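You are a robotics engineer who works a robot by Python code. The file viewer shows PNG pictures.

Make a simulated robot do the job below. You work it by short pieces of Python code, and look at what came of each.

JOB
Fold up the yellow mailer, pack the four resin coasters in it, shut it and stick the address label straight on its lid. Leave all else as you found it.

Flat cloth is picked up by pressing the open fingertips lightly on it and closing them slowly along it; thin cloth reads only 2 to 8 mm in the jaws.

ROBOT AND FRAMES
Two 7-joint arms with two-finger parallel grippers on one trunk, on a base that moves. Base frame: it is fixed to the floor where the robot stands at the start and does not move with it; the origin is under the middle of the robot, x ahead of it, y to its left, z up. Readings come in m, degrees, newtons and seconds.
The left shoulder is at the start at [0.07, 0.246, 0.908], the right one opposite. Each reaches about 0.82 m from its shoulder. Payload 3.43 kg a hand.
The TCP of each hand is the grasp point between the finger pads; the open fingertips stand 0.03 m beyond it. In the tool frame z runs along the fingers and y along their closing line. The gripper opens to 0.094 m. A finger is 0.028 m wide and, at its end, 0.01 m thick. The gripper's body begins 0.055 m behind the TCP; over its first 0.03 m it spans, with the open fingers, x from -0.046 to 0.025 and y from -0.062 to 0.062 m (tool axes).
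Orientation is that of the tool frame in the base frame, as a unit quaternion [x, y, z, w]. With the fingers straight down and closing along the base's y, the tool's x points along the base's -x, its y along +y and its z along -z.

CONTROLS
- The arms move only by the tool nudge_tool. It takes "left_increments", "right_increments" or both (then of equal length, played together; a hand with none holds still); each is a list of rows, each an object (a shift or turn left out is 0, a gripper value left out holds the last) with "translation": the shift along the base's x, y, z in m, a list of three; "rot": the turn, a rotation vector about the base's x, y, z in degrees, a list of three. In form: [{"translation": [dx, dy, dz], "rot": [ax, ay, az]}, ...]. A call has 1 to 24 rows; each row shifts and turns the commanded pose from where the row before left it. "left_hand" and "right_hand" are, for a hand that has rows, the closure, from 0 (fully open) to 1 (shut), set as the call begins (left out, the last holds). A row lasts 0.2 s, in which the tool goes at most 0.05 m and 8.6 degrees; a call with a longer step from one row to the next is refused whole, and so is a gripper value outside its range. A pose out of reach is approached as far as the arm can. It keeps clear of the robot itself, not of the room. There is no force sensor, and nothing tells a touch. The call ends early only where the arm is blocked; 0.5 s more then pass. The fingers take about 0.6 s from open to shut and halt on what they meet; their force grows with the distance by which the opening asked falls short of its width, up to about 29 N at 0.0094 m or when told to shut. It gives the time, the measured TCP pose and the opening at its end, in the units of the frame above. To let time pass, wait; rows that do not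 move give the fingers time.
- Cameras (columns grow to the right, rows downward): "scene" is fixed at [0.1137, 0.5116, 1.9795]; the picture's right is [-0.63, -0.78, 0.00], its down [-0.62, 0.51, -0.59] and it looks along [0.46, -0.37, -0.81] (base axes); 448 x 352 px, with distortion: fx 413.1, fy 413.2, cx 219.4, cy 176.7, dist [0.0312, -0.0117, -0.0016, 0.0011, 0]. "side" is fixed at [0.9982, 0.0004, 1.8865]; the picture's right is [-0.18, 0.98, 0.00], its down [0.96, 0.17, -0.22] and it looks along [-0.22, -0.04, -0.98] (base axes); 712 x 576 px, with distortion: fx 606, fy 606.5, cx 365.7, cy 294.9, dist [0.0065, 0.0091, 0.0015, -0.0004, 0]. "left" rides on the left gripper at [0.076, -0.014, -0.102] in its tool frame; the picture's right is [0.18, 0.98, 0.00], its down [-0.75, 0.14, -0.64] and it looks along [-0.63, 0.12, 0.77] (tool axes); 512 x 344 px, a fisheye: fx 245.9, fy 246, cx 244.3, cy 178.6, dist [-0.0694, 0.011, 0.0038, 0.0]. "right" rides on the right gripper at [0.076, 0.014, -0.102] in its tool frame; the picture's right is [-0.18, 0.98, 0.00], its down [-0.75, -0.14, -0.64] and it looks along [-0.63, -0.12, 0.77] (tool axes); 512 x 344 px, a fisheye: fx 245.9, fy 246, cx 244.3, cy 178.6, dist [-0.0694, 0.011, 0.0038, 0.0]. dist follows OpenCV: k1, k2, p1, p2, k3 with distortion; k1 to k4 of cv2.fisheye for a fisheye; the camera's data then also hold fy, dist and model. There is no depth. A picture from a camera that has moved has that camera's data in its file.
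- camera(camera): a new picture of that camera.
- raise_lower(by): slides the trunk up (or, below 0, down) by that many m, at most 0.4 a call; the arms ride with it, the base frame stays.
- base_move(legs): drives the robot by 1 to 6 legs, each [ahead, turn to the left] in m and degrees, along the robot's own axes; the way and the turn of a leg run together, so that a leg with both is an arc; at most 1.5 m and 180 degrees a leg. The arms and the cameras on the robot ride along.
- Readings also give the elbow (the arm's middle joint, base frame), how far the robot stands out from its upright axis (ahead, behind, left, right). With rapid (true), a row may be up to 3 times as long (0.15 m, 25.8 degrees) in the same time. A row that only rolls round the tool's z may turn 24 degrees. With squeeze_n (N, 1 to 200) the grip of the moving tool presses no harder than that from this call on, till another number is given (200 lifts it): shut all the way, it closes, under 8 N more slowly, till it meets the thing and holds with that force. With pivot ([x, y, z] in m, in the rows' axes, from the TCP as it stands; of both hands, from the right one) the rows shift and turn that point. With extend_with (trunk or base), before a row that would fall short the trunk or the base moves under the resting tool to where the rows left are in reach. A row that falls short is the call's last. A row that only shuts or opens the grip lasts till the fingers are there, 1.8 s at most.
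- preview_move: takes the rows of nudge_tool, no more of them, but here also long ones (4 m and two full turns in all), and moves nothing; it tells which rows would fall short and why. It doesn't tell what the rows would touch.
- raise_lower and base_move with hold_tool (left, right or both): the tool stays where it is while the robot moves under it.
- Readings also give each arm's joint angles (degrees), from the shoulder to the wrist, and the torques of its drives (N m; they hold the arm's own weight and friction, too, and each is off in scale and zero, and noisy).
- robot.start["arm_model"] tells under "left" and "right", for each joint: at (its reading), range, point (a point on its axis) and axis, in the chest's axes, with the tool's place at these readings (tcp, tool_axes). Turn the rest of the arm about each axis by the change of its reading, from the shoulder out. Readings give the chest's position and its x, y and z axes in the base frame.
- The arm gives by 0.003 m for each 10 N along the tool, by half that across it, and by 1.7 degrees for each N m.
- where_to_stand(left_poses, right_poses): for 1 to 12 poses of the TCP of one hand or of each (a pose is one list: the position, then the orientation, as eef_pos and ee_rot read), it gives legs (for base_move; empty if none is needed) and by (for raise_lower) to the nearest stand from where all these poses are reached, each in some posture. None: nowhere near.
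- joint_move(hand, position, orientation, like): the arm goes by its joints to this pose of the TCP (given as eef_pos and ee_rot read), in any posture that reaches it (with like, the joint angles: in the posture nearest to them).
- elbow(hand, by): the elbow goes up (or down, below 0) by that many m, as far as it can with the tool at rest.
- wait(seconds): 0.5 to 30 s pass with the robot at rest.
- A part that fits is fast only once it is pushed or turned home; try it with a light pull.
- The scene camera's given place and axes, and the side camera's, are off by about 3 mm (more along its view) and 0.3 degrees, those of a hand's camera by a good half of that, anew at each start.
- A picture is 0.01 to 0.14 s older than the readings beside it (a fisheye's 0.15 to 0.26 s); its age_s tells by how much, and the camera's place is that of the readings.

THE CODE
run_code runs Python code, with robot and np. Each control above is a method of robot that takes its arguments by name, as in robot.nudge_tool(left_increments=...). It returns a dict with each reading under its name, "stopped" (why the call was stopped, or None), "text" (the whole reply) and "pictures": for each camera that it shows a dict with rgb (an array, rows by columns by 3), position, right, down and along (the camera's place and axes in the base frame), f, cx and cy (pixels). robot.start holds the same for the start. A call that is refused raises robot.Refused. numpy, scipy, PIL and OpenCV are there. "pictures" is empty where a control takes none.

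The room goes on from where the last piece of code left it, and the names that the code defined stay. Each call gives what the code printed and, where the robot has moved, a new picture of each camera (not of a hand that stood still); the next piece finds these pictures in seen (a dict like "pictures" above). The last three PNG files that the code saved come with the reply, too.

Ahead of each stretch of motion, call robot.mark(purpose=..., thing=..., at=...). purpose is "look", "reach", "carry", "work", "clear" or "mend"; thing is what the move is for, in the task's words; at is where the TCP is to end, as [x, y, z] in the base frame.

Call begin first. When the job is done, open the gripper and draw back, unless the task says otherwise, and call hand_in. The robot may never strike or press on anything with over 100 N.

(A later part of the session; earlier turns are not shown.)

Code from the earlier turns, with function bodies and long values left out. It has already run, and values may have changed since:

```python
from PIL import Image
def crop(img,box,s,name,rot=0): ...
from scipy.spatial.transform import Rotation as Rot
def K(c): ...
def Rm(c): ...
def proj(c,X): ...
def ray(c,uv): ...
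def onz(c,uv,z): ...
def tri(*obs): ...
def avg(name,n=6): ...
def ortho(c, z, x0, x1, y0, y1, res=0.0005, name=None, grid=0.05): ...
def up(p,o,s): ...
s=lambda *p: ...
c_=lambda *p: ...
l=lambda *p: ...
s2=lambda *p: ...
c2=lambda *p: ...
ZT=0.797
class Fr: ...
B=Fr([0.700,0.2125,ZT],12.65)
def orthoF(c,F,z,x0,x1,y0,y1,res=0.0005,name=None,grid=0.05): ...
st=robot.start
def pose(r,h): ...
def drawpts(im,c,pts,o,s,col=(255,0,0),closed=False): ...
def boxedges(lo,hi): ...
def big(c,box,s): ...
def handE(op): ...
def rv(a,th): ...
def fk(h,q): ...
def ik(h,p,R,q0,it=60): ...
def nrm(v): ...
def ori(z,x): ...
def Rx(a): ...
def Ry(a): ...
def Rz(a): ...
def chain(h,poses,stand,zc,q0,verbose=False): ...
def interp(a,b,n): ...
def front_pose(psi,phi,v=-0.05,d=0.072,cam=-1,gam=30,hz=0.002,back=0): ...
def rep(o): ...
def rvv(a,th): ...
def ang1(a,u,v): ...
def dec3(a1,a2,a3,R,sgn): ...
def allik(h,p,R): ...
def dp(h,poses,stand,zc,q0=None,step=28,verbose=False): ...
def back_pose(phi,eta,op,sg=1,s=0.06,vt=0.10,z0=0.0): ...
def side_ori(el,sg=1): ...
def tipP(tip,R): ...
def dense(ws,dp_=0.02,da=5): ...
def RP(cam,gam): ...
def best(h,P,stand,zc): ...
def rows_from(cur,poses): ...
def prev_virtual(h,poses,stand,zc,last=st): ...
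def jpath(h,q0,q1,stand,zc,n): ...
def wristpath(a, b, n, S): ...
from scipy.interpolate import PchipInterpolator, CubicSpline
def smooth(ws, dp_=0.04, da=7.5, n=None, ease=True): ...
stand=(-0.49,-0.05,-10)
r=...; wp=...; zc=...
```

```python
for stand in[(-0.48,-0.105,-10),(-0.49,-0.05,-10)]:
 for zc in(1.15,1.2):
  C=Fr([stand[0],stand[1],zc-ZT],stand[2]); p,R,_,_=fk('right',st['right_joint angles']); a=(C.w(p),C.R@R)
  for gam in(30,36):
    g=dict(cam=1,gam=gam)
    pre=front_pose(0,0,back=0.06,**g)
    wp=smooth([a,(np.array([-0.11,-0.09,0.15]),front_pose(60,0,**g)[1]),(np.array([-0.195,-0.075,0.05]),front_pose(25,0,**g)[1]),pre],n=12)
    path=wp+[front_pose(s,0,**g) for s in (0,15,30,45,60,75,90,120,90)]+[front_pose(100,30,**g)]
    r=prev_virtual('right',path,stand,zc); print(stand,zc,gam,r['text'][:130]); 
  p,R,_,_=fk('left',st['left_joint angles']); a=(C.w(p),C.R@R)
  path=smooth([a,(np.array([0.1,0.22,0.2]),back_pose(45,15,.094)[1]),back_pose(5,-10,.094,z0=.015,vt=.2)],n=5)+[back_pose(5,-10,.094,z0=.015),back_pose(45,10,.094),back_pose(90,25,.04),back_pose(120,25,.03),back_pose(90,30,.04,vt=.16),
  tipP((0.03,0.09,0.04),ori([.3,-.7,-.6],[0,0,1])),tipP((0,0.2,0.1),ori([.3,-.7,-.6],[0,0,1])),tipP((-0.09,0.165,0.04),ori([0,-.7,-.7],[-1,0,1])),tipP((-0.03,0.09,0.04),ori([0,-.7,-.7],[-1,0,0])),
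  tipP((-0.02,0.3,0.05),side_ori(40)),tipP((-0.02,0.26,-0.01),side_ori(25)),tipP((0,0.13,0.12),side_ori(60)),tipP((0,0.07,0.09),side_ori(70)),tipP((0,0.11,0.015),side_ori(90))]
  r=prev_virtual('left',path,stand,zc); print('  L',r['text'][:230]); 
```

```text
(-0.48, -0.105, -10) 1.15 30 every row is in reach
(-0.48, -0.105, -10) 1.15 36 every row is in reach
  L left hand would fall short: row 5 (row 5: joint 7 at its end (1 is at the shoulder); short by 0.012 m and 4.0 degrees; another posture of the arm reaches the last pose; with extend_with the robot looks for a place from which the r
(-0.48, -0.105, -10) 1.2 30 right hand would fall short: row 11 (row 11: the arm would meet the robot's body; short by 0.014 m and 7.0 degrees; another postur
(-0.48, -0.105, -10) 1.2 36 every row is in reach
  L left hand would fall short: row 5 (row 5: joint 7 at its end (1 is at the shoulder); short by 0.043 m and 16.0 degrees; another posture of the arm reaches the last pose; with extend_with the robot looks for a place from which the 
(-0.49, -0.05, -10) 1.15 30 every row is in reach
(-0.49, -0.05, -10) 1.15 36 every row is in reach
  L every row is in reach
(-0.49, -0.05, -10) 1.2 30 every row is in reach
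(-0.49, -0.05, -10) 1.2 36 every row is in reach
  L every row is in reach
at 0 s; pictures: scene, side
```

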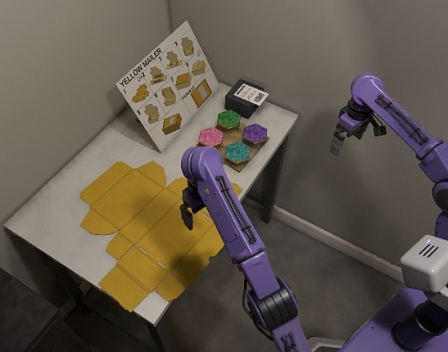

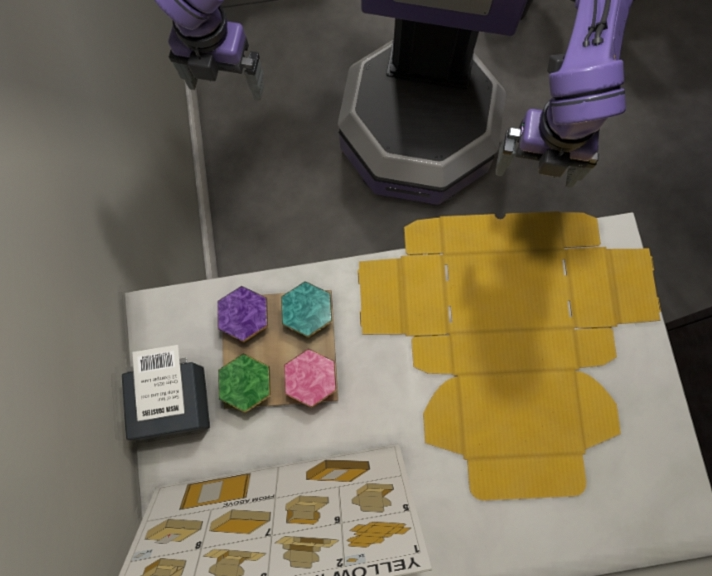

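```python
def show(r):
    print('t',r['t'],'stopped',r['stopped'])
    for h in('left','right'):
        p,R=pose(r,h); print(h,'box',B.l(p).round(4),'z',(R[:,2]@B.R).round(2),'x',(R[:,0]@B.R).round(2),'open',r[h+'_opening'],r[h+'_joint angles'])
    print('base',r['robot x, y, heading'],'chest z',r['chest position'][2])
robot.mark(purpose='reach',thing='yellow mailer',at=[float(x) for x in B.w(front_pose(0,0,cam=1,gam=33)[0])])
r=robot.raise_lower(by=0.245); show(r)
r=robot.base_move(legs=[[0.121,25.5],[0.121,-23.0]]); show(r); last=r
print(B.l(r['chest position']))
```

```text
t 3.3 stopped None
left box [-0.1273 -0.0026  0.5167] z [ 0. -0. -1.] x [-0.98  0.22 -0.  ] open 0.0942 [139.7, -2.1, 14.9, 28.9, 48.8, -144.6, 67.2]
right box [-0.2991 -0.4684  0.5032] z [ 0.  0. -1.] x [-0.98  0.22  0.  ] open 0.0939 [162.6, 5.7, -3.3, 65.1, 36.3, -119.9, 35.4]
base [0.0019, -0.0012, 0.1] chest z 1.1539
t 7.0 stopped None
left box [0.1017 0.0407 0.5171] z [ 0. -0. -1.] x [-0.99  0.16 -0.  ] open 0.0942 [139.7, -2.1, 14.9, 28.8, 49.0, -144.9, 67.3]
right box [-0.0419 -0.4349  0.5037] z [-0. -0. -1.] x [-0.99  0.16  0.  ] open 0.0939 [162.5, 5.7, -3.2, 64.8, 36.6, -120.3, 35.7]
base [0.227, 0.0561, 3.6] chest z 1.1524
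[-0.49639648 -0.0481608   0.3554    ]
at 7 s; pictures: scene, right, left, side
```

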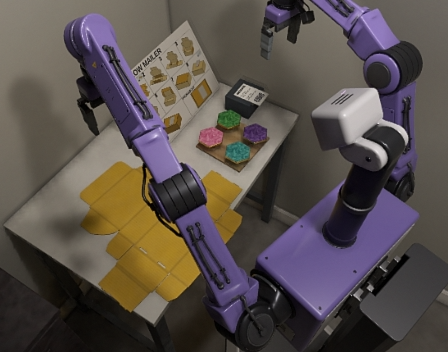

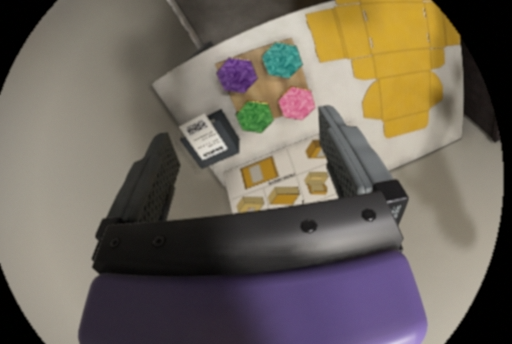

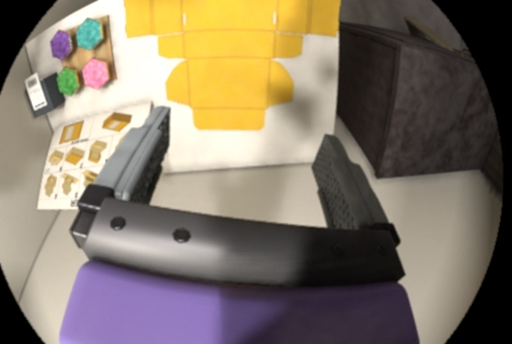

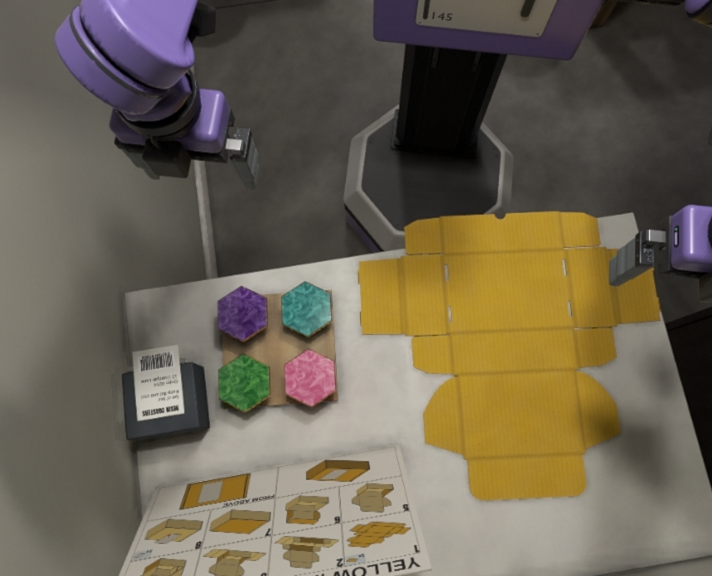

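```python
CMD={h:pose(last,h) for h in('left','right')}
def cur(h,F=None,meas=True):
    F=F or B; p,R=pose(last,h) if meas else CMD[h]; return F.l(p),F.R.T@R
def toW(poses,F=None):
    F=F or B; return [(F.w(p),F.R@R) for p,R in poses]
def mkrows(left,right,F,meas):
    n=max(len(left or []),len(right or [])); kw={}; ends={}
    for h,ps in(('left',left),('right',right)):
        if ps:
            W=toW(list(ps)+[ps[-1]]*(n-len(ps)),F); m=meas if isinstance(meas,bool) else (h in meas)
            kw[h+'_increments']=rows_from(pose(last,h) if m else CMD[h],W); ends[h]=W
    return kw,ends,n
def pv(left=None,right=None,F=None,meas=False):
    kw,e,n=mkrows(left,right,F,meas); r=robot.preview_move(**kw); return r['text']
def go(left=None,right=None,lh=None,rh=None,F=None,meas=False,check=True,quiet=False,**ex):
    global last
    kw,ends,n=mkrows(left,right,F,meas)
    for k,v in kw.items():
        for w in v: assert np.linalg.norm(w['translation'])<=0.05 and np.linalg.norm(w['rot'])<=8.6,(k,w)
    for i in range(0,n,24):
        k={a:b[i:i+24] for a,b in kw.items()}
        if check:
            t=robot.preview_move(**k)['text']
            if 'every row is in reach' not in t: print('PREVIEW:',t); raise RuntimeError('preview')
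        if i==0:
            if lh is not None: k['left_hand']=float(lh)
            if rh is not None: k['right_hand']=float(rh)
        last=robot.nudge_tool(**k,**ex)
        for h in ends: CMD[h]=ends[h][min(i+24,n)-1]
        if last['stopped']:
            print('STOPPED',last['text'][:600]); 
            for h in ends: CMD[h]=pose(last,h)
            raise RuntimeError('stopped')
    if not quiet:
        show(last)
        for h in ends:
            p,R=pose(last,h); print(' err',h,((p-CMD[h][0])@B.R*1000).round(1),np.degrees(Rot.from_matrix(R@CMD[h][1].T).as_rotvec()@B.R).round(1))
    return last
def mark(pu,th,p,F=None): robot.mark(purpose=pu,thing=th,at=[float(x) for x in (F or B).w(p)])
def clo(op): return 1-op/0.094
g=dict(cam=1,gam=33,hz=0.004)
pre=front_pose(0,0,back=0.06,**g)
wp=smooth([cur('right'),(np.array([-0.11,-0.09,0.15]),front_pose(60,0,**g)[1]),(np.array([-0.195,-0.075,0.05]),front_pose(25,0,**g)[1]),pre],0.045,8)
lp=smooth([cur('left'),(np.array([0.11,0.20,0.18]),back_pose(40,15,.094)[1])],n=len(wp))
print(len(wp)); 
print(pv(left=lp[1::2]+[lp[-1]]*11,right=wp[1::2]+[pre]+[front_pose(s,0,**g) for s in (0,15,30,45,60,75,90,120,90)]))
print(np.array([w[0]+0.03*w[1][:,2]+0.057*w[1][:,1]*np.sign(-w[1][2,1]) for w in wp]).round(3)[-9:])
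```

```text
21
left hand would fall short: row 3, 4, 5, 6 (row 3: joint 6 at its end (1 is at the shoulder); short by 0.004 m and 2.0 degrees; another posture of the arm reaches the last pose; with extend_with the robot looks for a place from which the rows are in reach)
[[-0.154 -0.068  0.081]
 [-0.172 -0.063  0.051]
 [-0.186 -0.06   0.029]
 [-0.195 -0.059  0.009]
 [-0.197 -0.059 -0.008]
 [-0.191 -0.059 -0.025]
 [-0.183 -0.061 -0.039]
 [-0.175 -0.064 -0.049]
 [-0.172 -0.066 -0.053]]
at 7 s; pictures: scene, side
```

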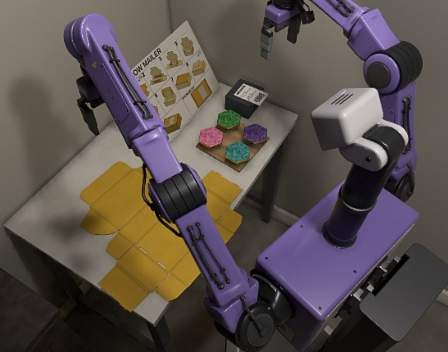

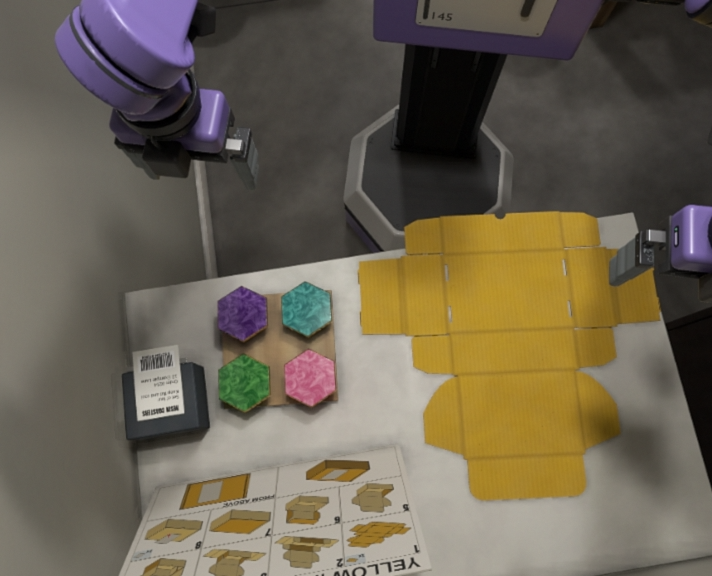

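```python
mark('reach','front wall of the yellow mailer',front_pose(0,0,**g)[0])
go(right=wp,rh=clo(0.045))
R1=avg('right',3)
p,R=pose(last,'right')
im=big(R1,(0,0,512,344),2.5)
for z,col in((0.002,(255,0,0)),(0.008,(0,0,255))):
    drawpts(im,R1,B.w([[-0.150,v,z] for v in np.linspace(-0.114,0.114,20)]),(0,0),2.5,col)
Image.fromarray(im).save('a.png')
```

```text
t 11.7 stopped None
left box [0.1025 0.0402 0.5172] z [ 0.  0. -1.] x [-0.99  0.16  0.  ] open 0.0942 [139.7, -2.1, 14.9, 28.7, 49.2, -145.1, 67.4]
right box [-0.1951 -0.0837  0.0054] z [ 0.84  0.55 -0.  ] x [-0.55  0.84 -0.  ] open 0.0448 [75.5, 1.5, 23.3, 115.4, -91.7, 127.3, 0.1]
base [0.2269, 0.0561, 3.6] chest z 1.1524
 err right [ 1.8 -1.   1.4] [-0.2 -0.1  0.3]
at 12 s; pictures: scene, right, side, a.png
```

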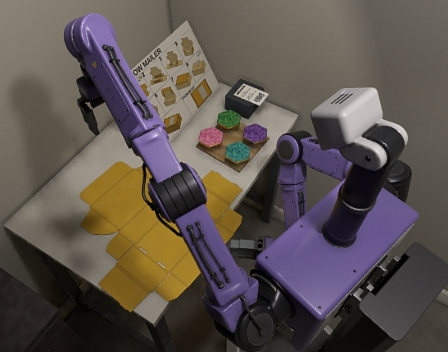

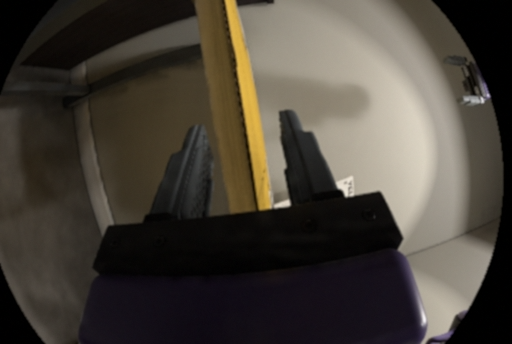

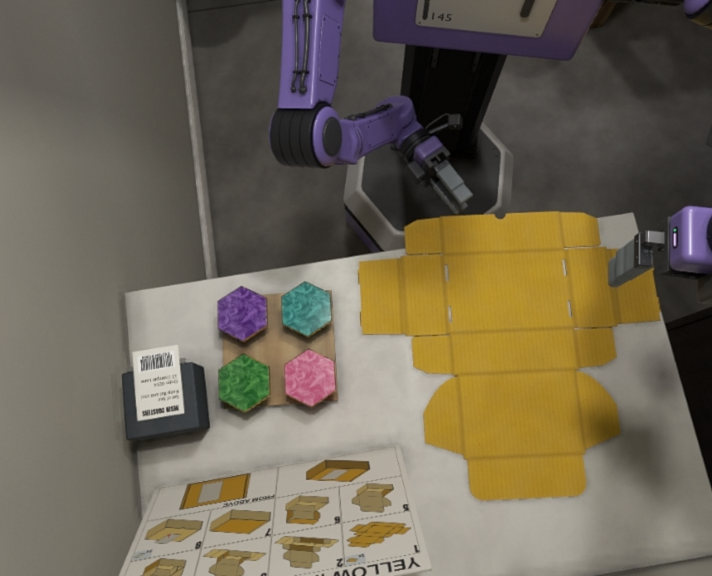

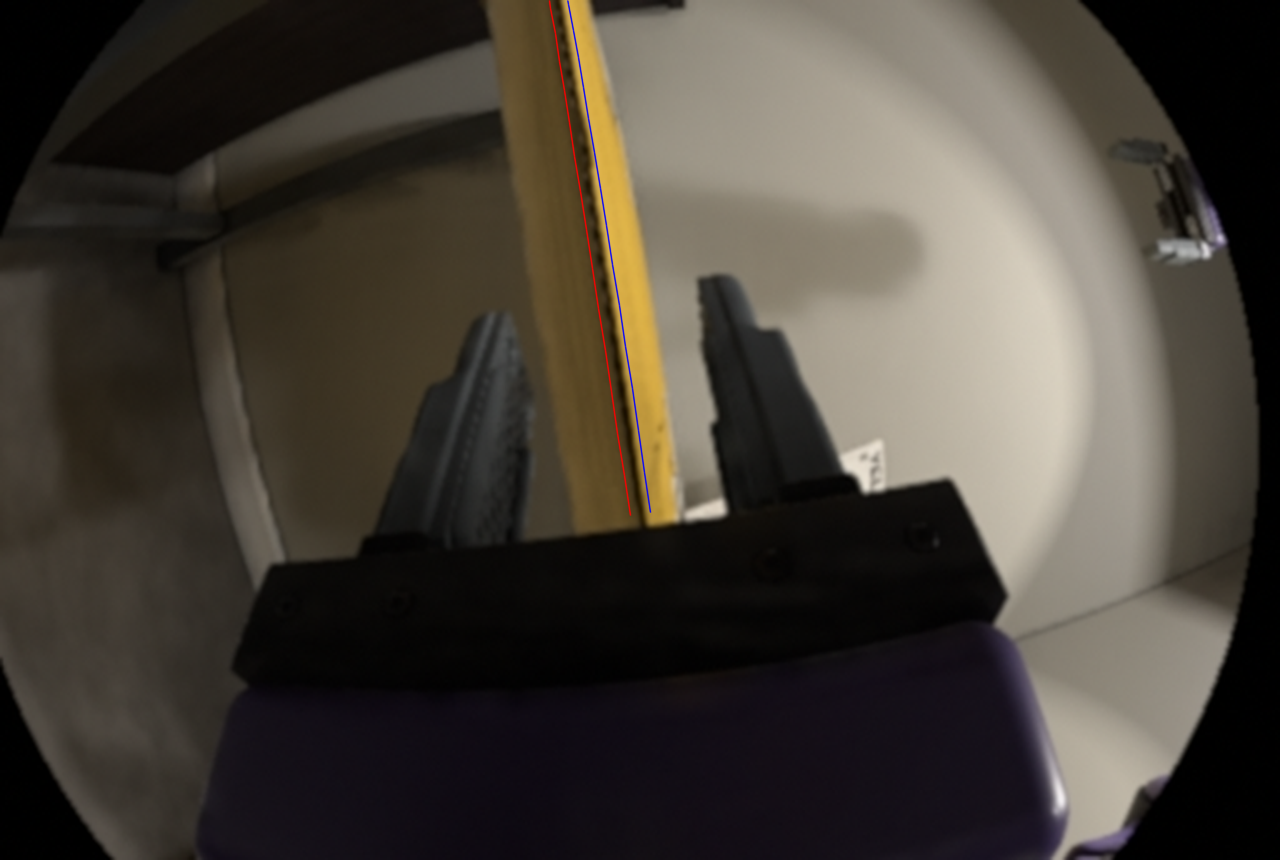

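```python
ZT=0.800; B=Fr([0.700,0.2125,ZT],12.65)
def handE(op,body=True):
    E=[]
    for s in(1,-1):
        E+=boxedges([-.014,s*op/2,0.005],[.014,s*(op/2+.01),.03])+boxedges([-.014,s*op/2,-.045],[.014,s*(op/2+.015),.005])
    if body: E+=boxedges([-.025,-.05,-.11],[.025,.05,-.055])
    return E
def overlay(c,box,s,name,lines=(),hands=(),gain=1.0,F=None):
    im=np.clip(big(c,box,s)*float(gain),0,255).astype(np.uint8)
    for h in hands:
        p,R=pose(last,h)
        for e in handE(last[h+'_opening']): drawpts(im,c,e@R.T+p,box[:2],s,(0,255,0))
    for e in lines:
        e=np.array(e,float); e=np.vstack([np.linspace(a,b,6) for a,b in zip(e[:-1],e[1:])]); drawpts(im,c,(F or B).w(e),box[:2],s,(255,0,0))
    Image.fromarray(im).save(name)
def T(R=np.eye(3),t=(0,0,0)):
    M=np.eye(4); M[:3,:3]=R; M[:3,3]=t; return M
def hinge(pt,R): pt=np.array(pt,float); return T(R,pt-R@pt)
def panels(f=0,b=0,l=0,t=0,d=(0,0),ef=(0,0),eb=(0,0),s=((0,0,0),(0,0,0)),M=np.eye(4),z=0.0015):
    out={}
    def add(n,Mx,pts): P_=np.array([[a,b_,z] for a,b_ in pts+pts[:1]]); out[n]=P_@(M@Mx)[:3,:3].T+(M@Mx)[:3,3]
    add('bot',np.eye(4),[(-.0745,-.116),(.0745,-.116),(.0745,.116),(-.0745,.116)])
    Mf=hinge([-.0745,0,z],Ry(f)); Mb=hinge([.0745,0,z],Ry(-b)); Ml=Mb@hinge([.150,0,z],Ry(-l)); Mt=Ml@hinge([.295,0,z],Ry(-t))
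    add('front',Mf,[(-.0745,-.114),(-.150,-.114),(-.150,.114),(-.0745,.114)]); add('back',Mb,[(.0745,-.114),(.150,-.114),(.150,.114),(.0745,.114)])
    add('lid',Ml,[(.15,-.106),(.295,-.106),(.295,.106),(.15,.106)]); add('tuck',Mt,[(.295,-.101),(.348,-.1),(.36,-.093),(.365,-.08),(.365,.08),(.36,.093),(.348,.1),(.295,.101)])
    for i,sg in enumerate((1,-1)):
        n='LR'[i]; ear=[(.078,.114),(.078,.183),(.132,.183),(.145,.158),(.148,.114)]
        add('ef'+n,Mf@hinge([0,sg*.114,z],Rx(sg*ef[i])),[(-a,sg*c) for a,c in ear]); add('eb'+n,Mb@hinge([0,sg*.114,z],Rx(sg*eb[i])),[(a,sg*c) for a,c in ear])
        add('d'+n,Ml@hinge([0,sg*.106,z],Rx(sg*d[i])),[(a,sg*c) for a,c in[(.153,.106),(.157,.122),(.169,.139),(.19,.156),(.214,.171),(.265,.171),(.287,.106)]])
        M1=hinge([0,sg*.116,z],Rx(sg*s[i][0])); M2=M1@hinge([0,sg*.192,z],Rx(sg*s[i][1])); M3=M2@hinge([0,sg*.1995,z],Rx(sg*s[i][2]))
        add('so'+n,M1,[(-.075,sg*.116),(-.075,sg*.192),(.075,sg*.192),(.075,sg*.116)]); add('si'+n,M3,[(-.071,sg*.1995),(-.069,sg*.272),(.069,sg*.272),(.071,sg*.1995)])
    return out
S1=avg('side',3); C1=avg('scene',3)
overlay(S1,(380,90,620,290),5,'a.png',panels(z=0.003).values(),['right'])
overlay(C1,(130,190,290,310),7,'b.png',panels(z=0.003).values(),['right'],1.4)
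```

```text
at 12 s; pictures: a.png, b.png
```

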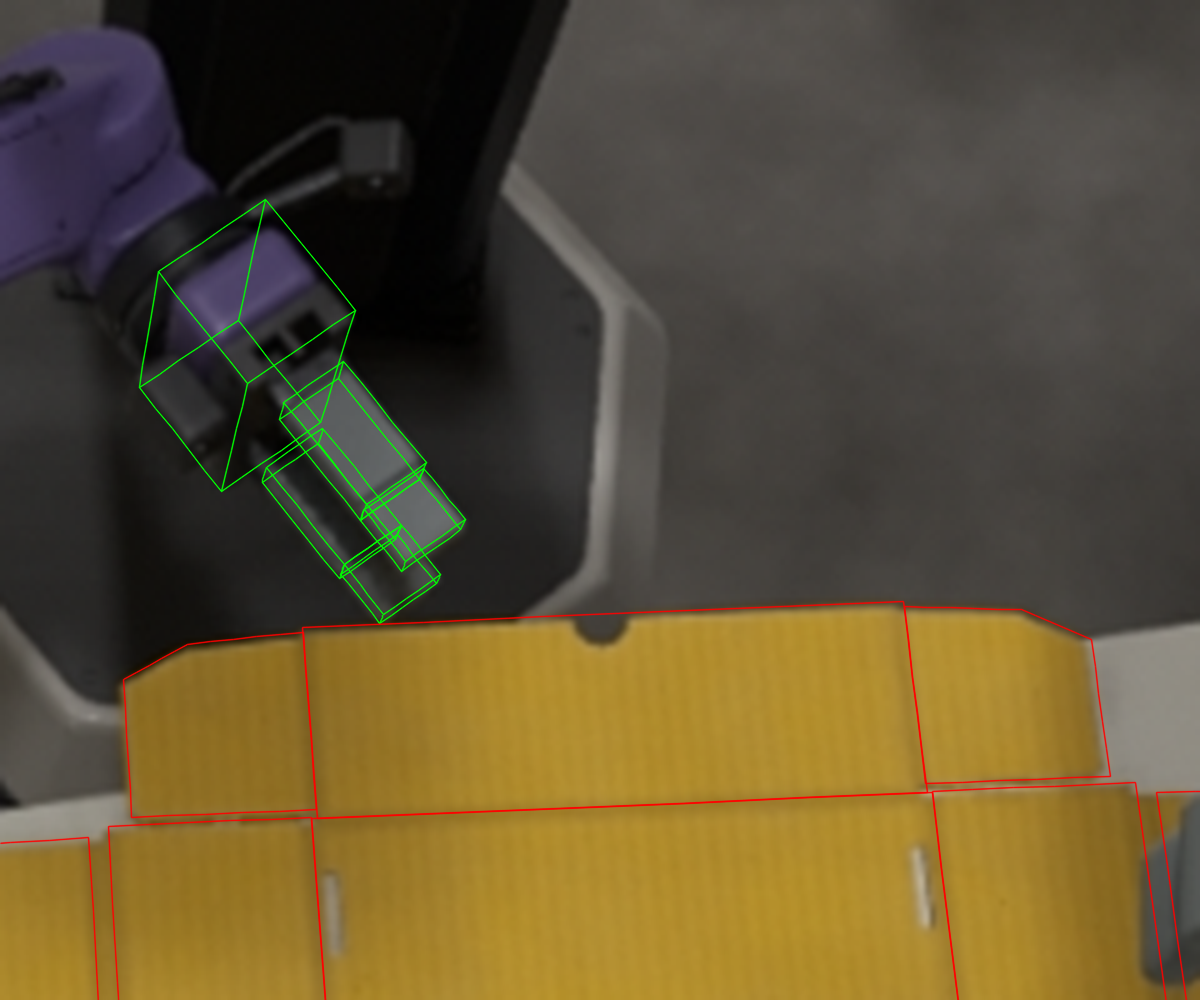

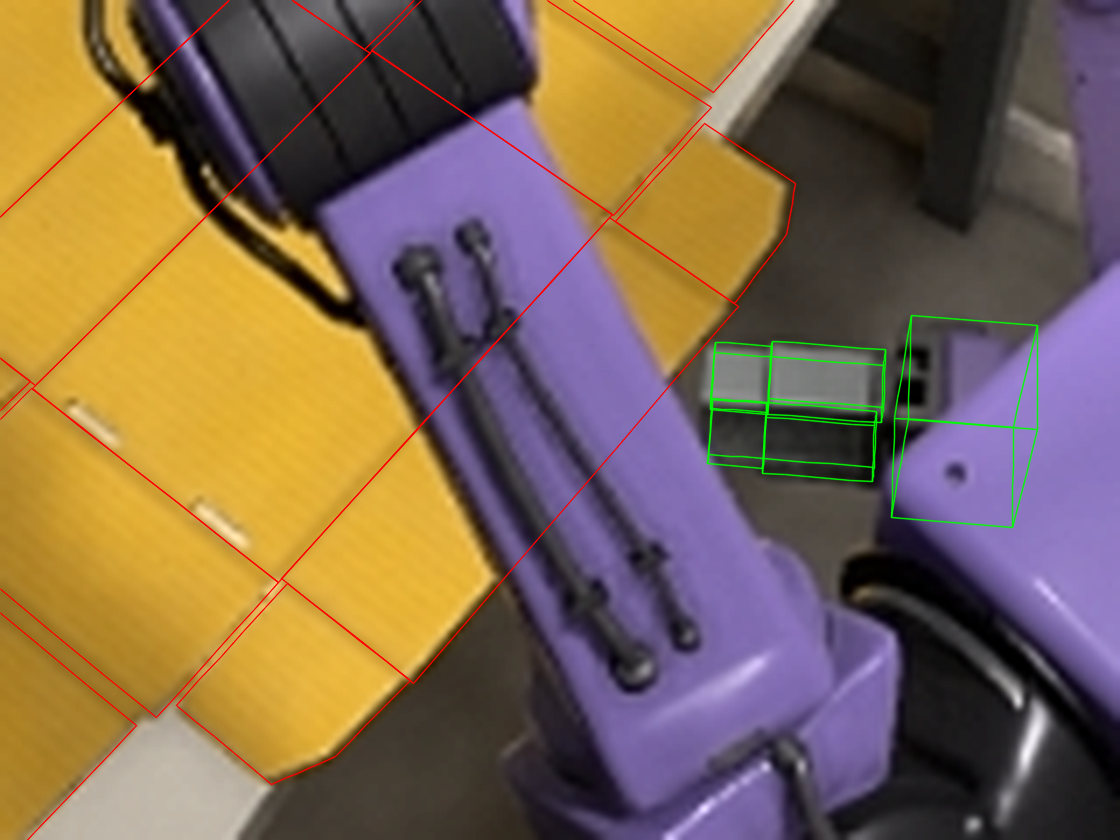

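```python
CMD['right']=(0.3*CMD['right'][0]+0.7*pose(last,'right')[0],CMD['right'][1])
g=dict(cam=1,gam=33,hz=0.002,v=-0.052,d=0.070)
G0=front_pose(0,0,**g)
print(pv(right=[G0]+[front_pose(s,0,**g) for s in (15,30,45,60,75,90,105,120,90)]))
go(right=smooth([cur('right',meas=False),G0],0.025))
go(right=[G0],rh=1)
```

```text
every row is in reach
t 12.9 stopped None
left box [0.1027 0.0405 0.5141] z [ 0.  0. -1.] x [-0.99  0.16  0.  ] open 0.0942 [139.7, -2.1, 14.9, 28.7, 49.2, -145.1, 67.5]
right box [-0.143  -0.0542  0.0006] z [ 0.84  0.55 -0.  ] x [-0.55  0.84  0.  ] open 0.0448 [79.4, -3.2, 26.1, 108.8, -78.6, 117.7, 11.3]
base [0.2269, 0.0561, 3.6] chest z 1.1524
 err right [ 1.5 -2.2 -1.4] [-0.1  0.2  0.1]
t 13.4 stopped None
left box [0.1026 0.0403 0.5142] z [ 0.  0. -1.] x [-0.99  0.16  0.  ] open 0.0942 [139.7, -2.1, 14.9, 28.7, 49.2, -145.1, 67.4]
right box [-0.1429 -0.0542  0.0007] z [ 0.84  0.55 -0.  ] x [-0.55  0.84  0.  ] open 0.007 [79.4, -3.2, 26.1, 108.8, -78.5, 117.6, 11.3]
base [0.227, 0.0561, 3.6] chest z 1.1524
 err right [ 1.6 -2.2 -1.3] [-0.1  0.2  0.1]
at 13 s; pictures: scene, right, side
```

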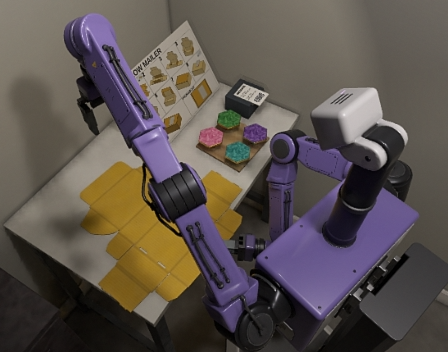

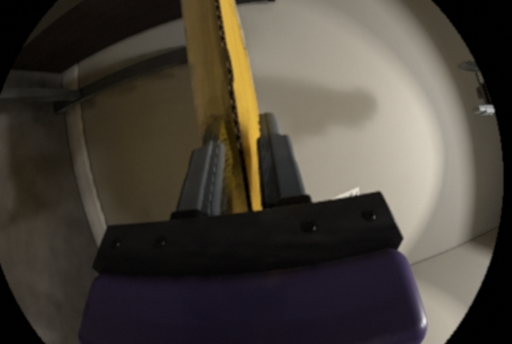

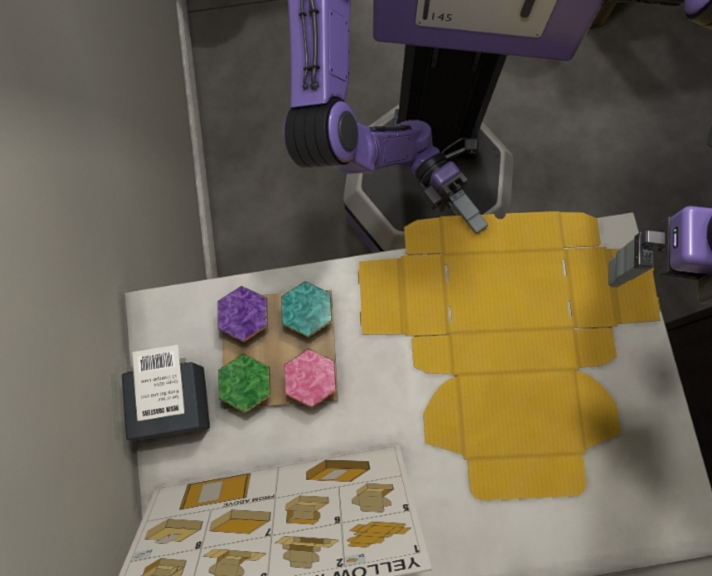

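```python
r=robot.camera(camera='right'); print(r['text'])
R2=r['pictures']['right']
overlay(R2,(150,0,350,230),5,'a.png',[[[-0.150,-0.114,z],[-0.150,0.114,z]] for z in(0,0.003)],gain=1.5)
def fkw(r,h):
    p,R,_,_=fk(h,r[h+'_joint angles']); CA=np.array(r['chest axes']).T; return CA@p+r['chest position'],CA@R
print(B.l(fkw(last,'right')[0]))
```

```text
taken
[-0.14261559 -0.05484003  0.0010741 ]
at 13 s; pictures: a.png
```

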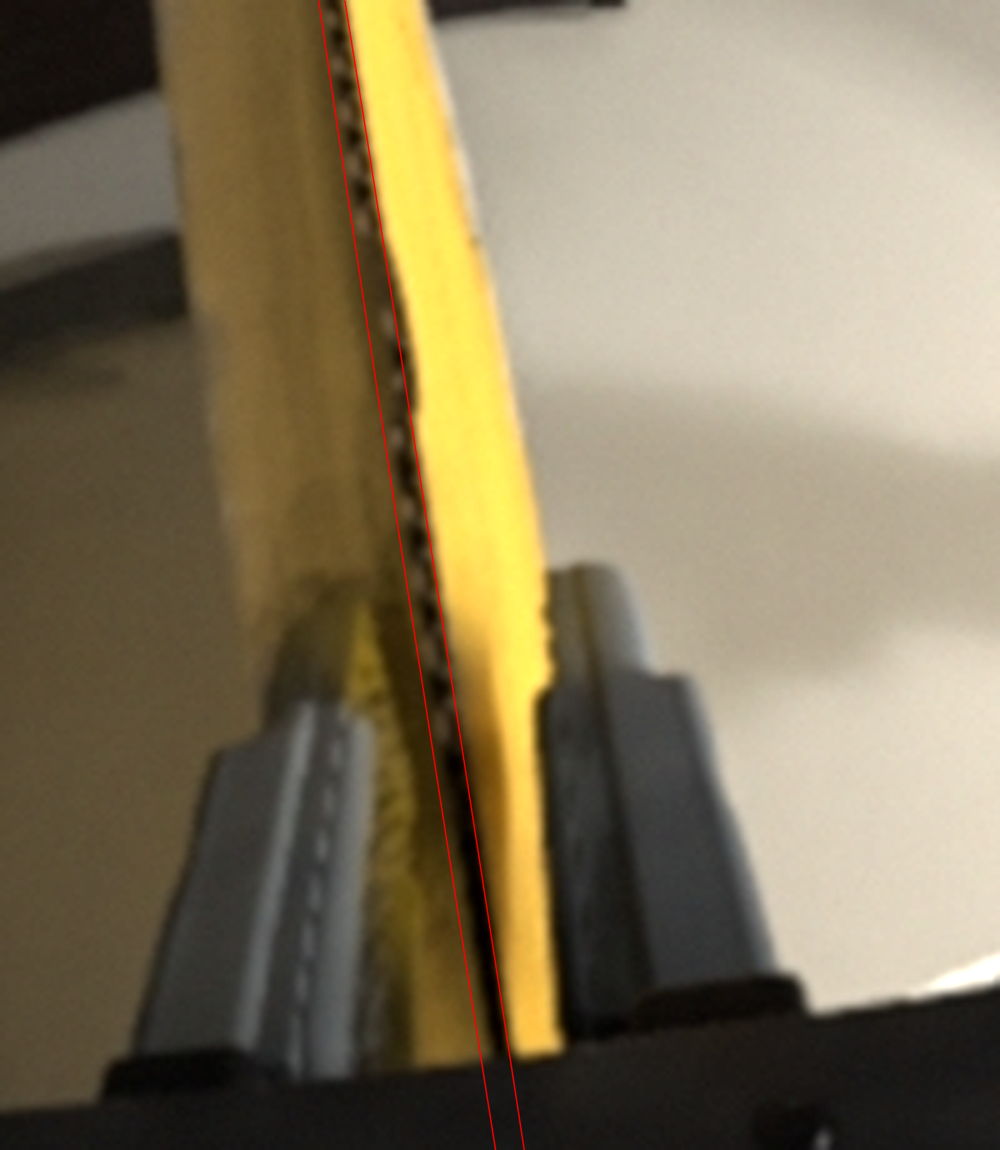

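```python
last=robot.wait(seconds=0.5); show(last)
R2=robot.camera(camera='right')['pictures']['right']
overlay(R2,(150,0,350,230),4,'a.png',[[[-0.150,-0.114,z],[-0.150,0.114,z]] for z in(0,0.003)],gain=1.5)
```

```text
t 13.9 stopped None
left box [0.1025 0.0403 0.5142] z [ 0.  0. -1.] x [-0.99  0.16  0.  ] open 0.0942 [139.7, -2.1, 14.9, 28.7, 49.2, -145.1, 67.4]
right box [-0.143  -0.0542  0.0007] z [ 0.84  0.55 -0.  ] x [-0.55  0.84  0.  ] open 0.007 [79.4, -3.2, 26.1, 108.8, -78.5, 117.6, 11.3]
base [0.227, 0.0561, 3.6] chest z 1.1524
at 14 s; pictures: scene, side, a.png
```

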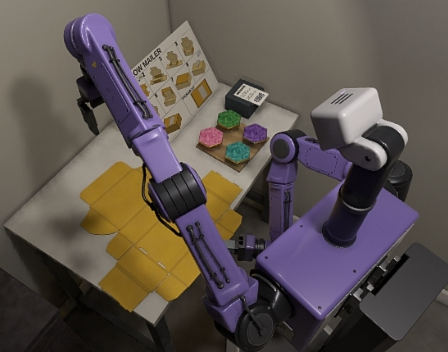

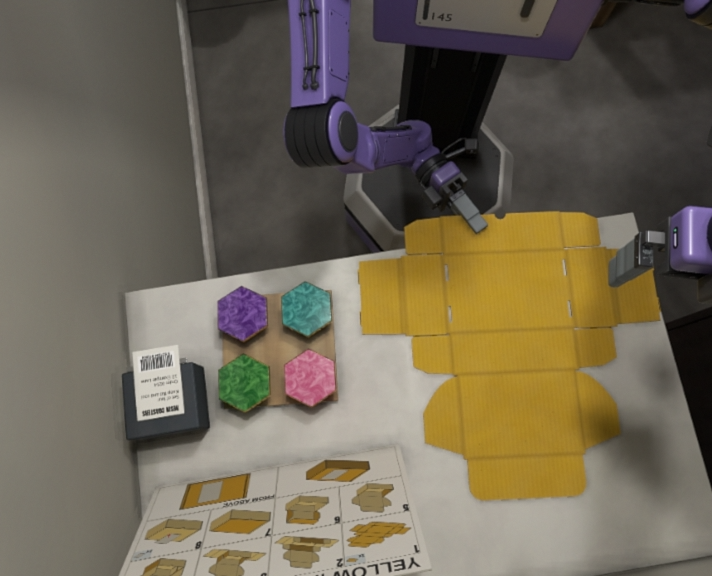

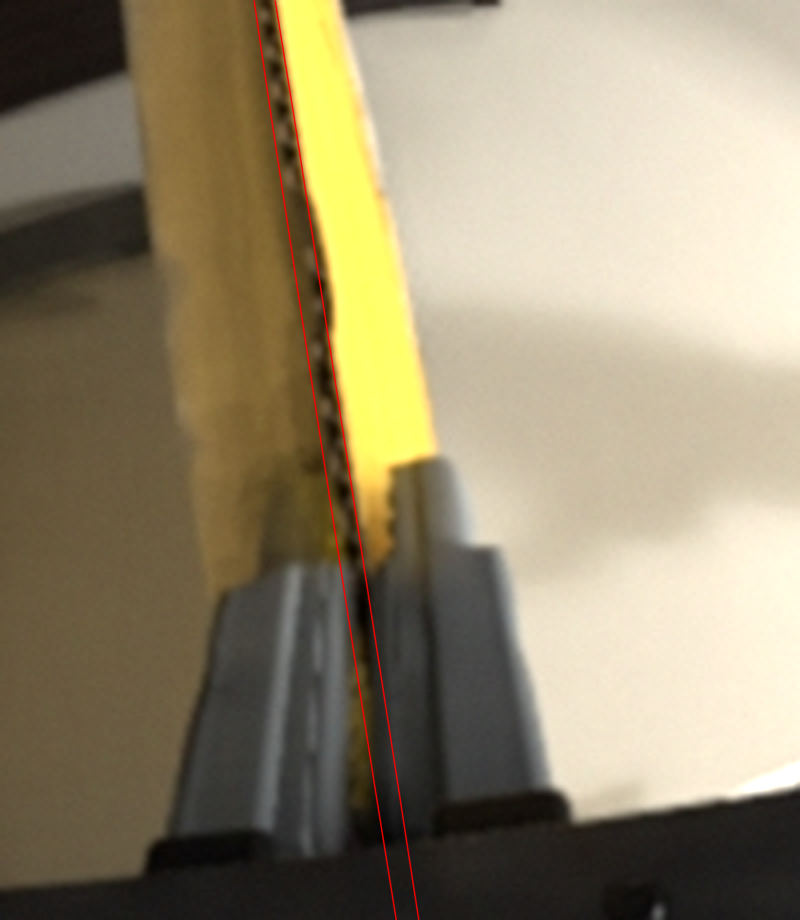

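```python
CMD['right']=(pose(last,'right')[0],CMD['right'][1]); CMD['left']=(pose(last,'left')[0],CMD['left'][1])
GR=cur('right',meas=False); HF=np.array([-0.0745,0,0.0015])
def hold(psi,dt=(0,0,0),Rb=np.eye(3)):
    return HF+np.array(dt)+Rb@Ry(psi)@(GR[0]-HF), Rb@Ry(psi)@GR[1]
rp=[hold(a) for a in [4]+list(np.linspace(11,116,15))+[120,116,109,102,95,91]]
print(len(rp))
LW=(np.array([0.11,0.20,0.17]),back_pose(40,10,.094)[1])
a=cur('left',meas=False)
for mid in[(np.array([0.11,0.14,0.33]),Rx(-25)@a[1]),(np.array([0.11,0.14,0.33]),Rx(-25)@Rz(-30)@a[1]),(np.array([0.11,0.14,0.33]),Rx(-25)@Rz(30)@a[1]),(np.array([0.1,0.14,0.33]),Ry(-20)@Rx(-25)@Rz(30)@a[1])]:
    lp=smooth([a,mid,LW],n=22)
    print(max(np.degrees(Rot.from_matrix(y[1]@x[1].T).magnitude()) for x,y in zip(lp[:-1],lp[1:])),pv(left=lp,right=rp))
```

```text
22
9.157857512693942 every row is in reach
10.834535608332757 left hand would fall short: row 12, 13, 14, 15, 16, 17, 18, 19, 20, 21 (row 12: joint 6 at its end (1 is at the shoulder); short by 0.005 m and 11.0 degrees; another posture of the arm reaches the last pose; with extend_with the robot looks for a place from which the rows are in reach)
7.849089320121252 every row is in reach
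8.885971756647072 every row is in reach
at 14 s; pictures: scene, side
```

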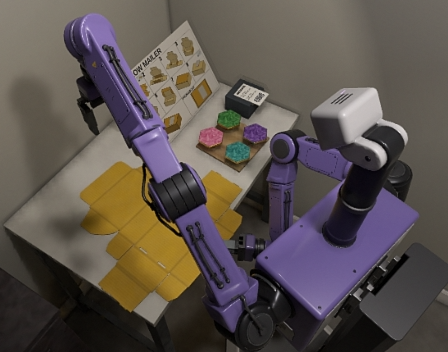

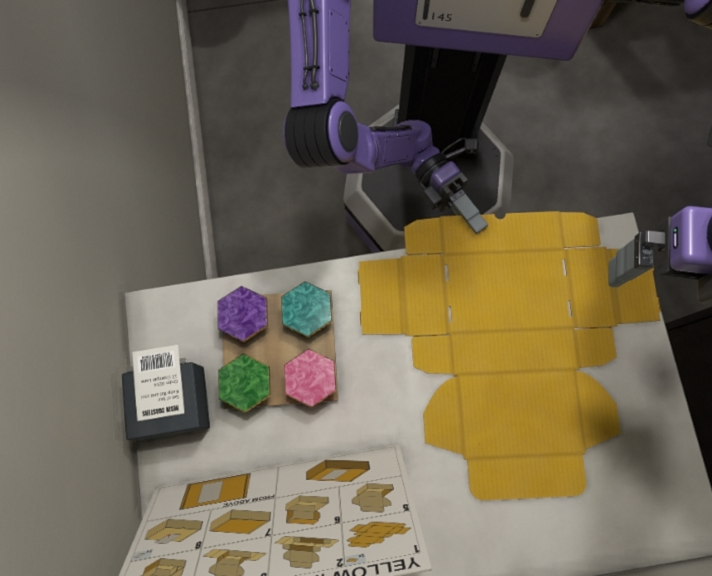

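```python
rp=[hold(a) for a in [3]+list(np.linspace(9,117,19))+[120]]
lp=smooth([a,(np.array([0.11,0.14,0.33]),Rx(-25)@Rz(30)@a[1]),LW],n=21)
mark('work','front wall of the yellow mailer',rp[-1][0])
go(left=lp,right=rp)
def snap(model,names=('side','scene'),hands=('left','right'),F=None):
    global SS,CS
    SS=avg('side',3); CS=avg('scene',3)
    overlay(SS,(340,170,680,520),3,'a.png',model,hands,F=F)
    overlay(CS,(60,120,280,330),5,'b.png',model,hands,1.3,F=F)
snap(panels(f=120).values())
```

```text
t 18.7 stopped None
left box [0.1089 0.2003 0.171 ] z [-0.13 -0.99 -0.11] x [ 0.76 -0.17  0.63] open 0.0942 [103.5, 43.5, 18.4, 54.3, 82.0, -120.0, 142.2]
right box [-0.0424 -0.0532  0.063 ] z [-0.41  0.54 -0.73] x [0.27 0.84 0.47] open 0.0071 [110.8, -13.3, 22.9, 70.4, 45.7, -73.1, 117.2]
base [0.2269, 0.0561, 3.6] chest z 1.1523
 err left [-1.1  0.3  1. ] [-0.2  0.   0.4]
 err right [-1.5  1.   1.7] [-0.1 -0.4  0.1]
at 19 s; pictures: scene, right, left, side, a.png, b.png
```

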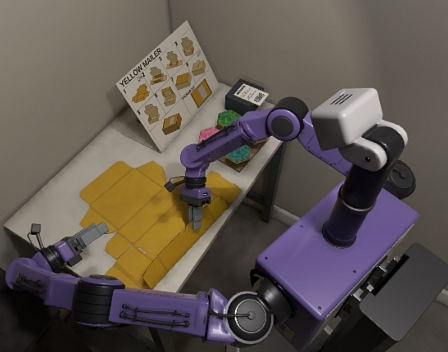

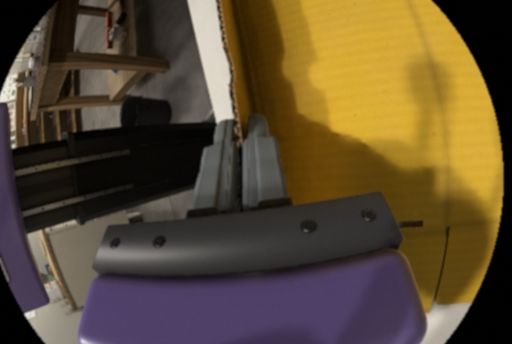

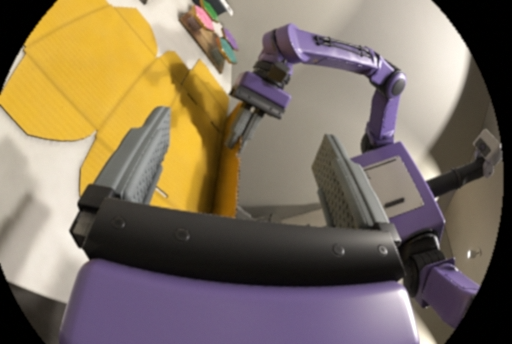

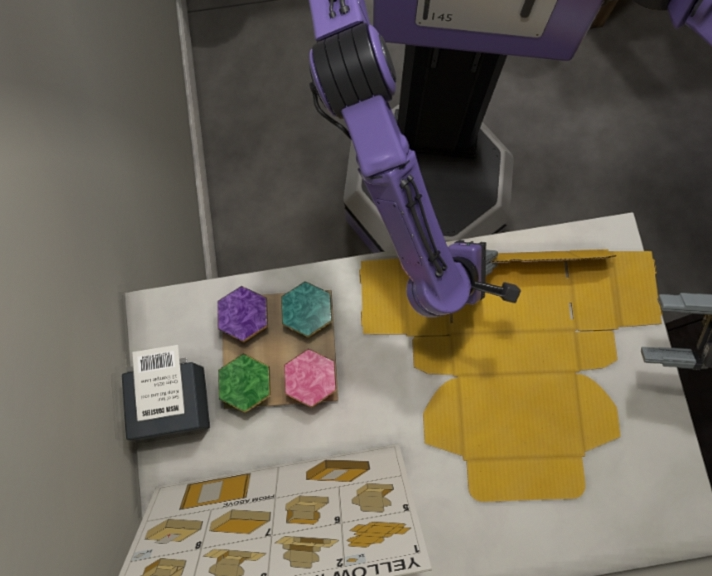

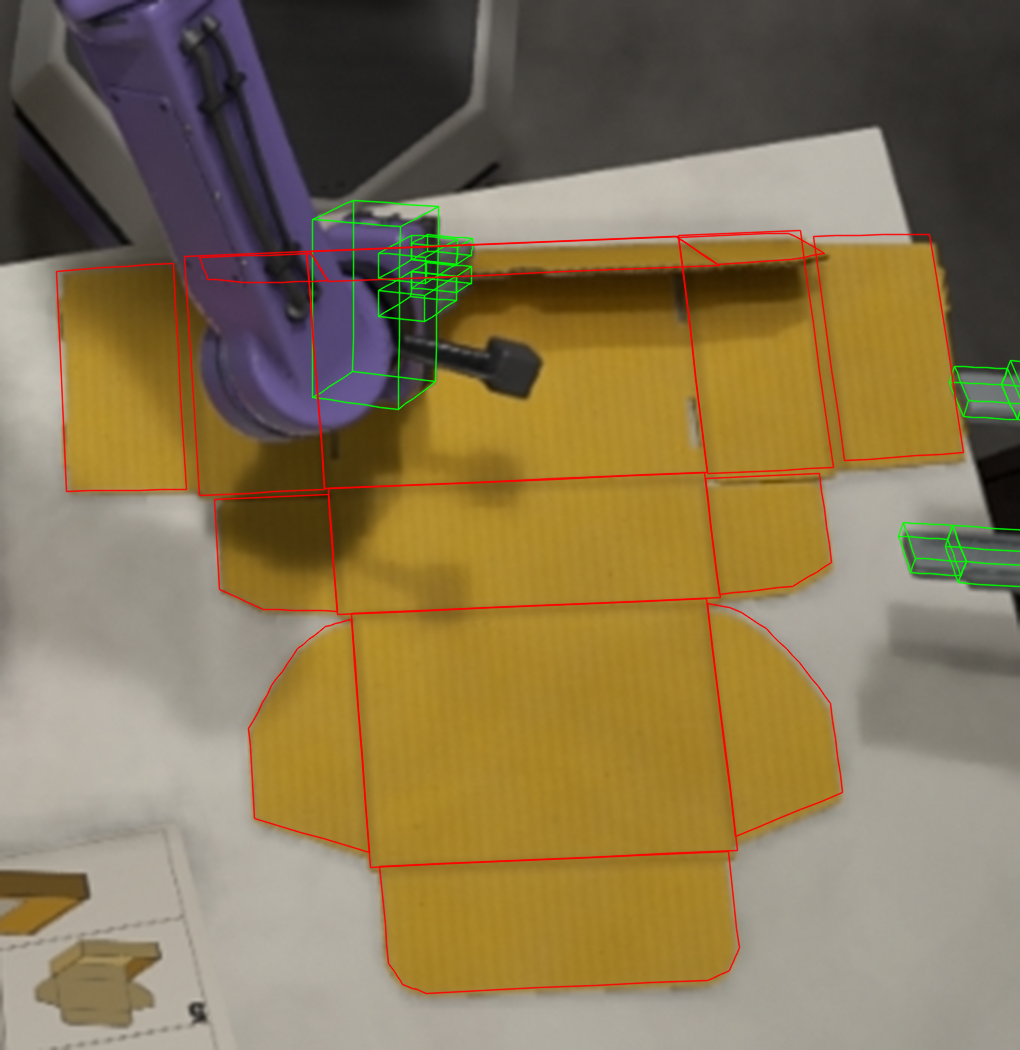

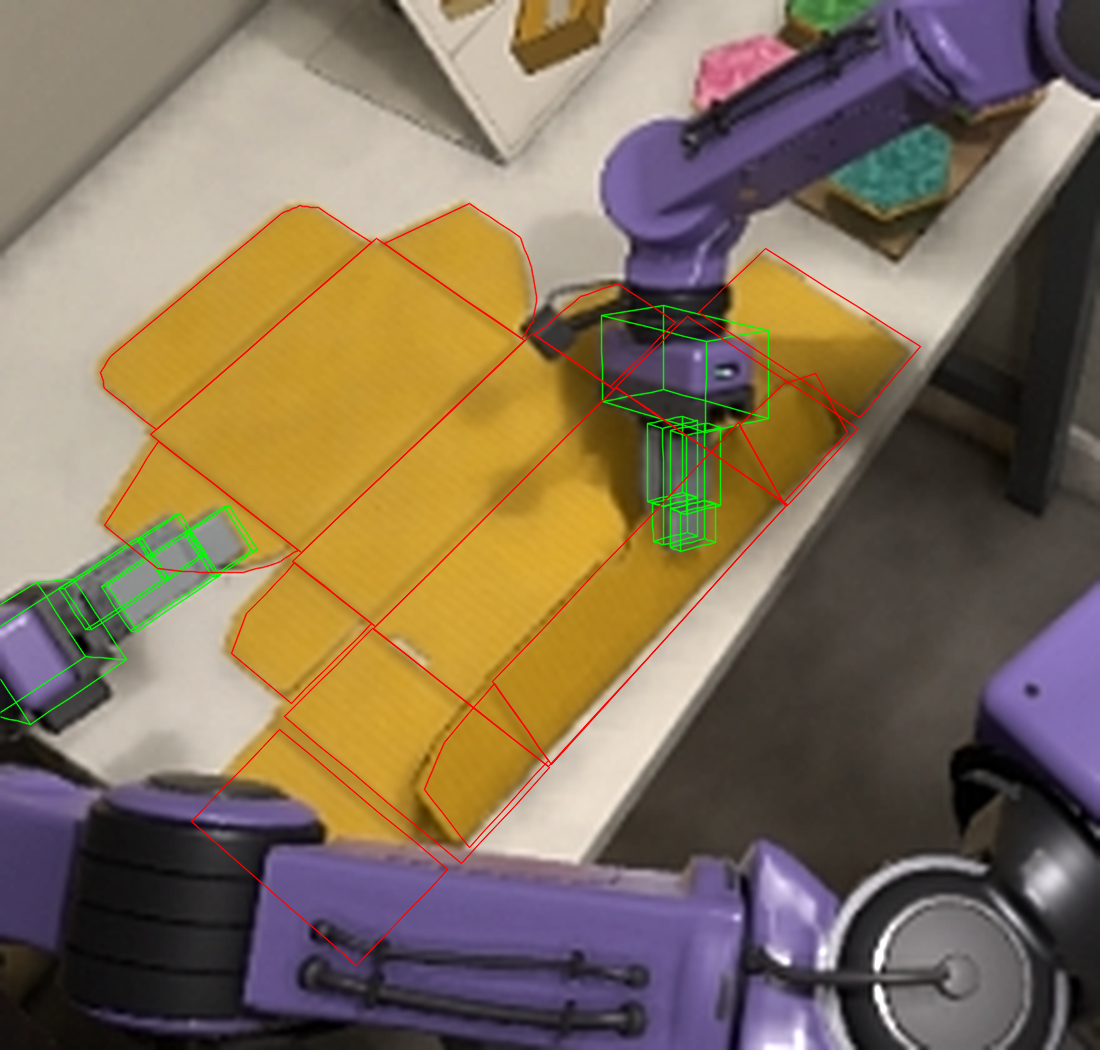

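```python
rp=smooth([hold(120),hold(105,(-0.005,0,0.015)),hold(90,(-0.015,0,0.05))],0.02,6)
mark('carry','yellow mailer',rp[-1][0])
go(right=rp)
def Mbox(dt,pitch=0,roll=0): return T(t=dt)@hinge(HF,Ry(pitch)@Rx(roll))
snap(panels(f=83.5,M=Mbox((-0.012,0,0.05),6.5)).values())
LS=avg('left',2); overlay(LS,(0,0,512,344),2.4,'c.png',panels(f=83.5,M=Mbox((-0.012,0,0.05),6.5)).values())
```

```text
t 20.3 stopped None
left box [0.109  0.2002 0.1708] z [-0.13 -0.99 -0.11] x [ 0.75 -0.17  0.63] open 0.0942 [103.3, 43.4, 18.5, 54.2, 82.0, -120.1, 142.0]
right box [-0.0913 -0.0514  0.1207] z [ 0.    0.54 -0.84] x [0.   0.84 0.54] open 0.007 [135.5, -3.9, 32.7, 110.0, 38.5, -25.8, 83.6]
base [0.227, 0.0561, 3.6] chest z 1.1537
 err right [-1.   2.8  0.7] [-0.2 -0.  -0.1]
at 20 s; pictures: scene, right, side, a.png, b.png, c.png
```

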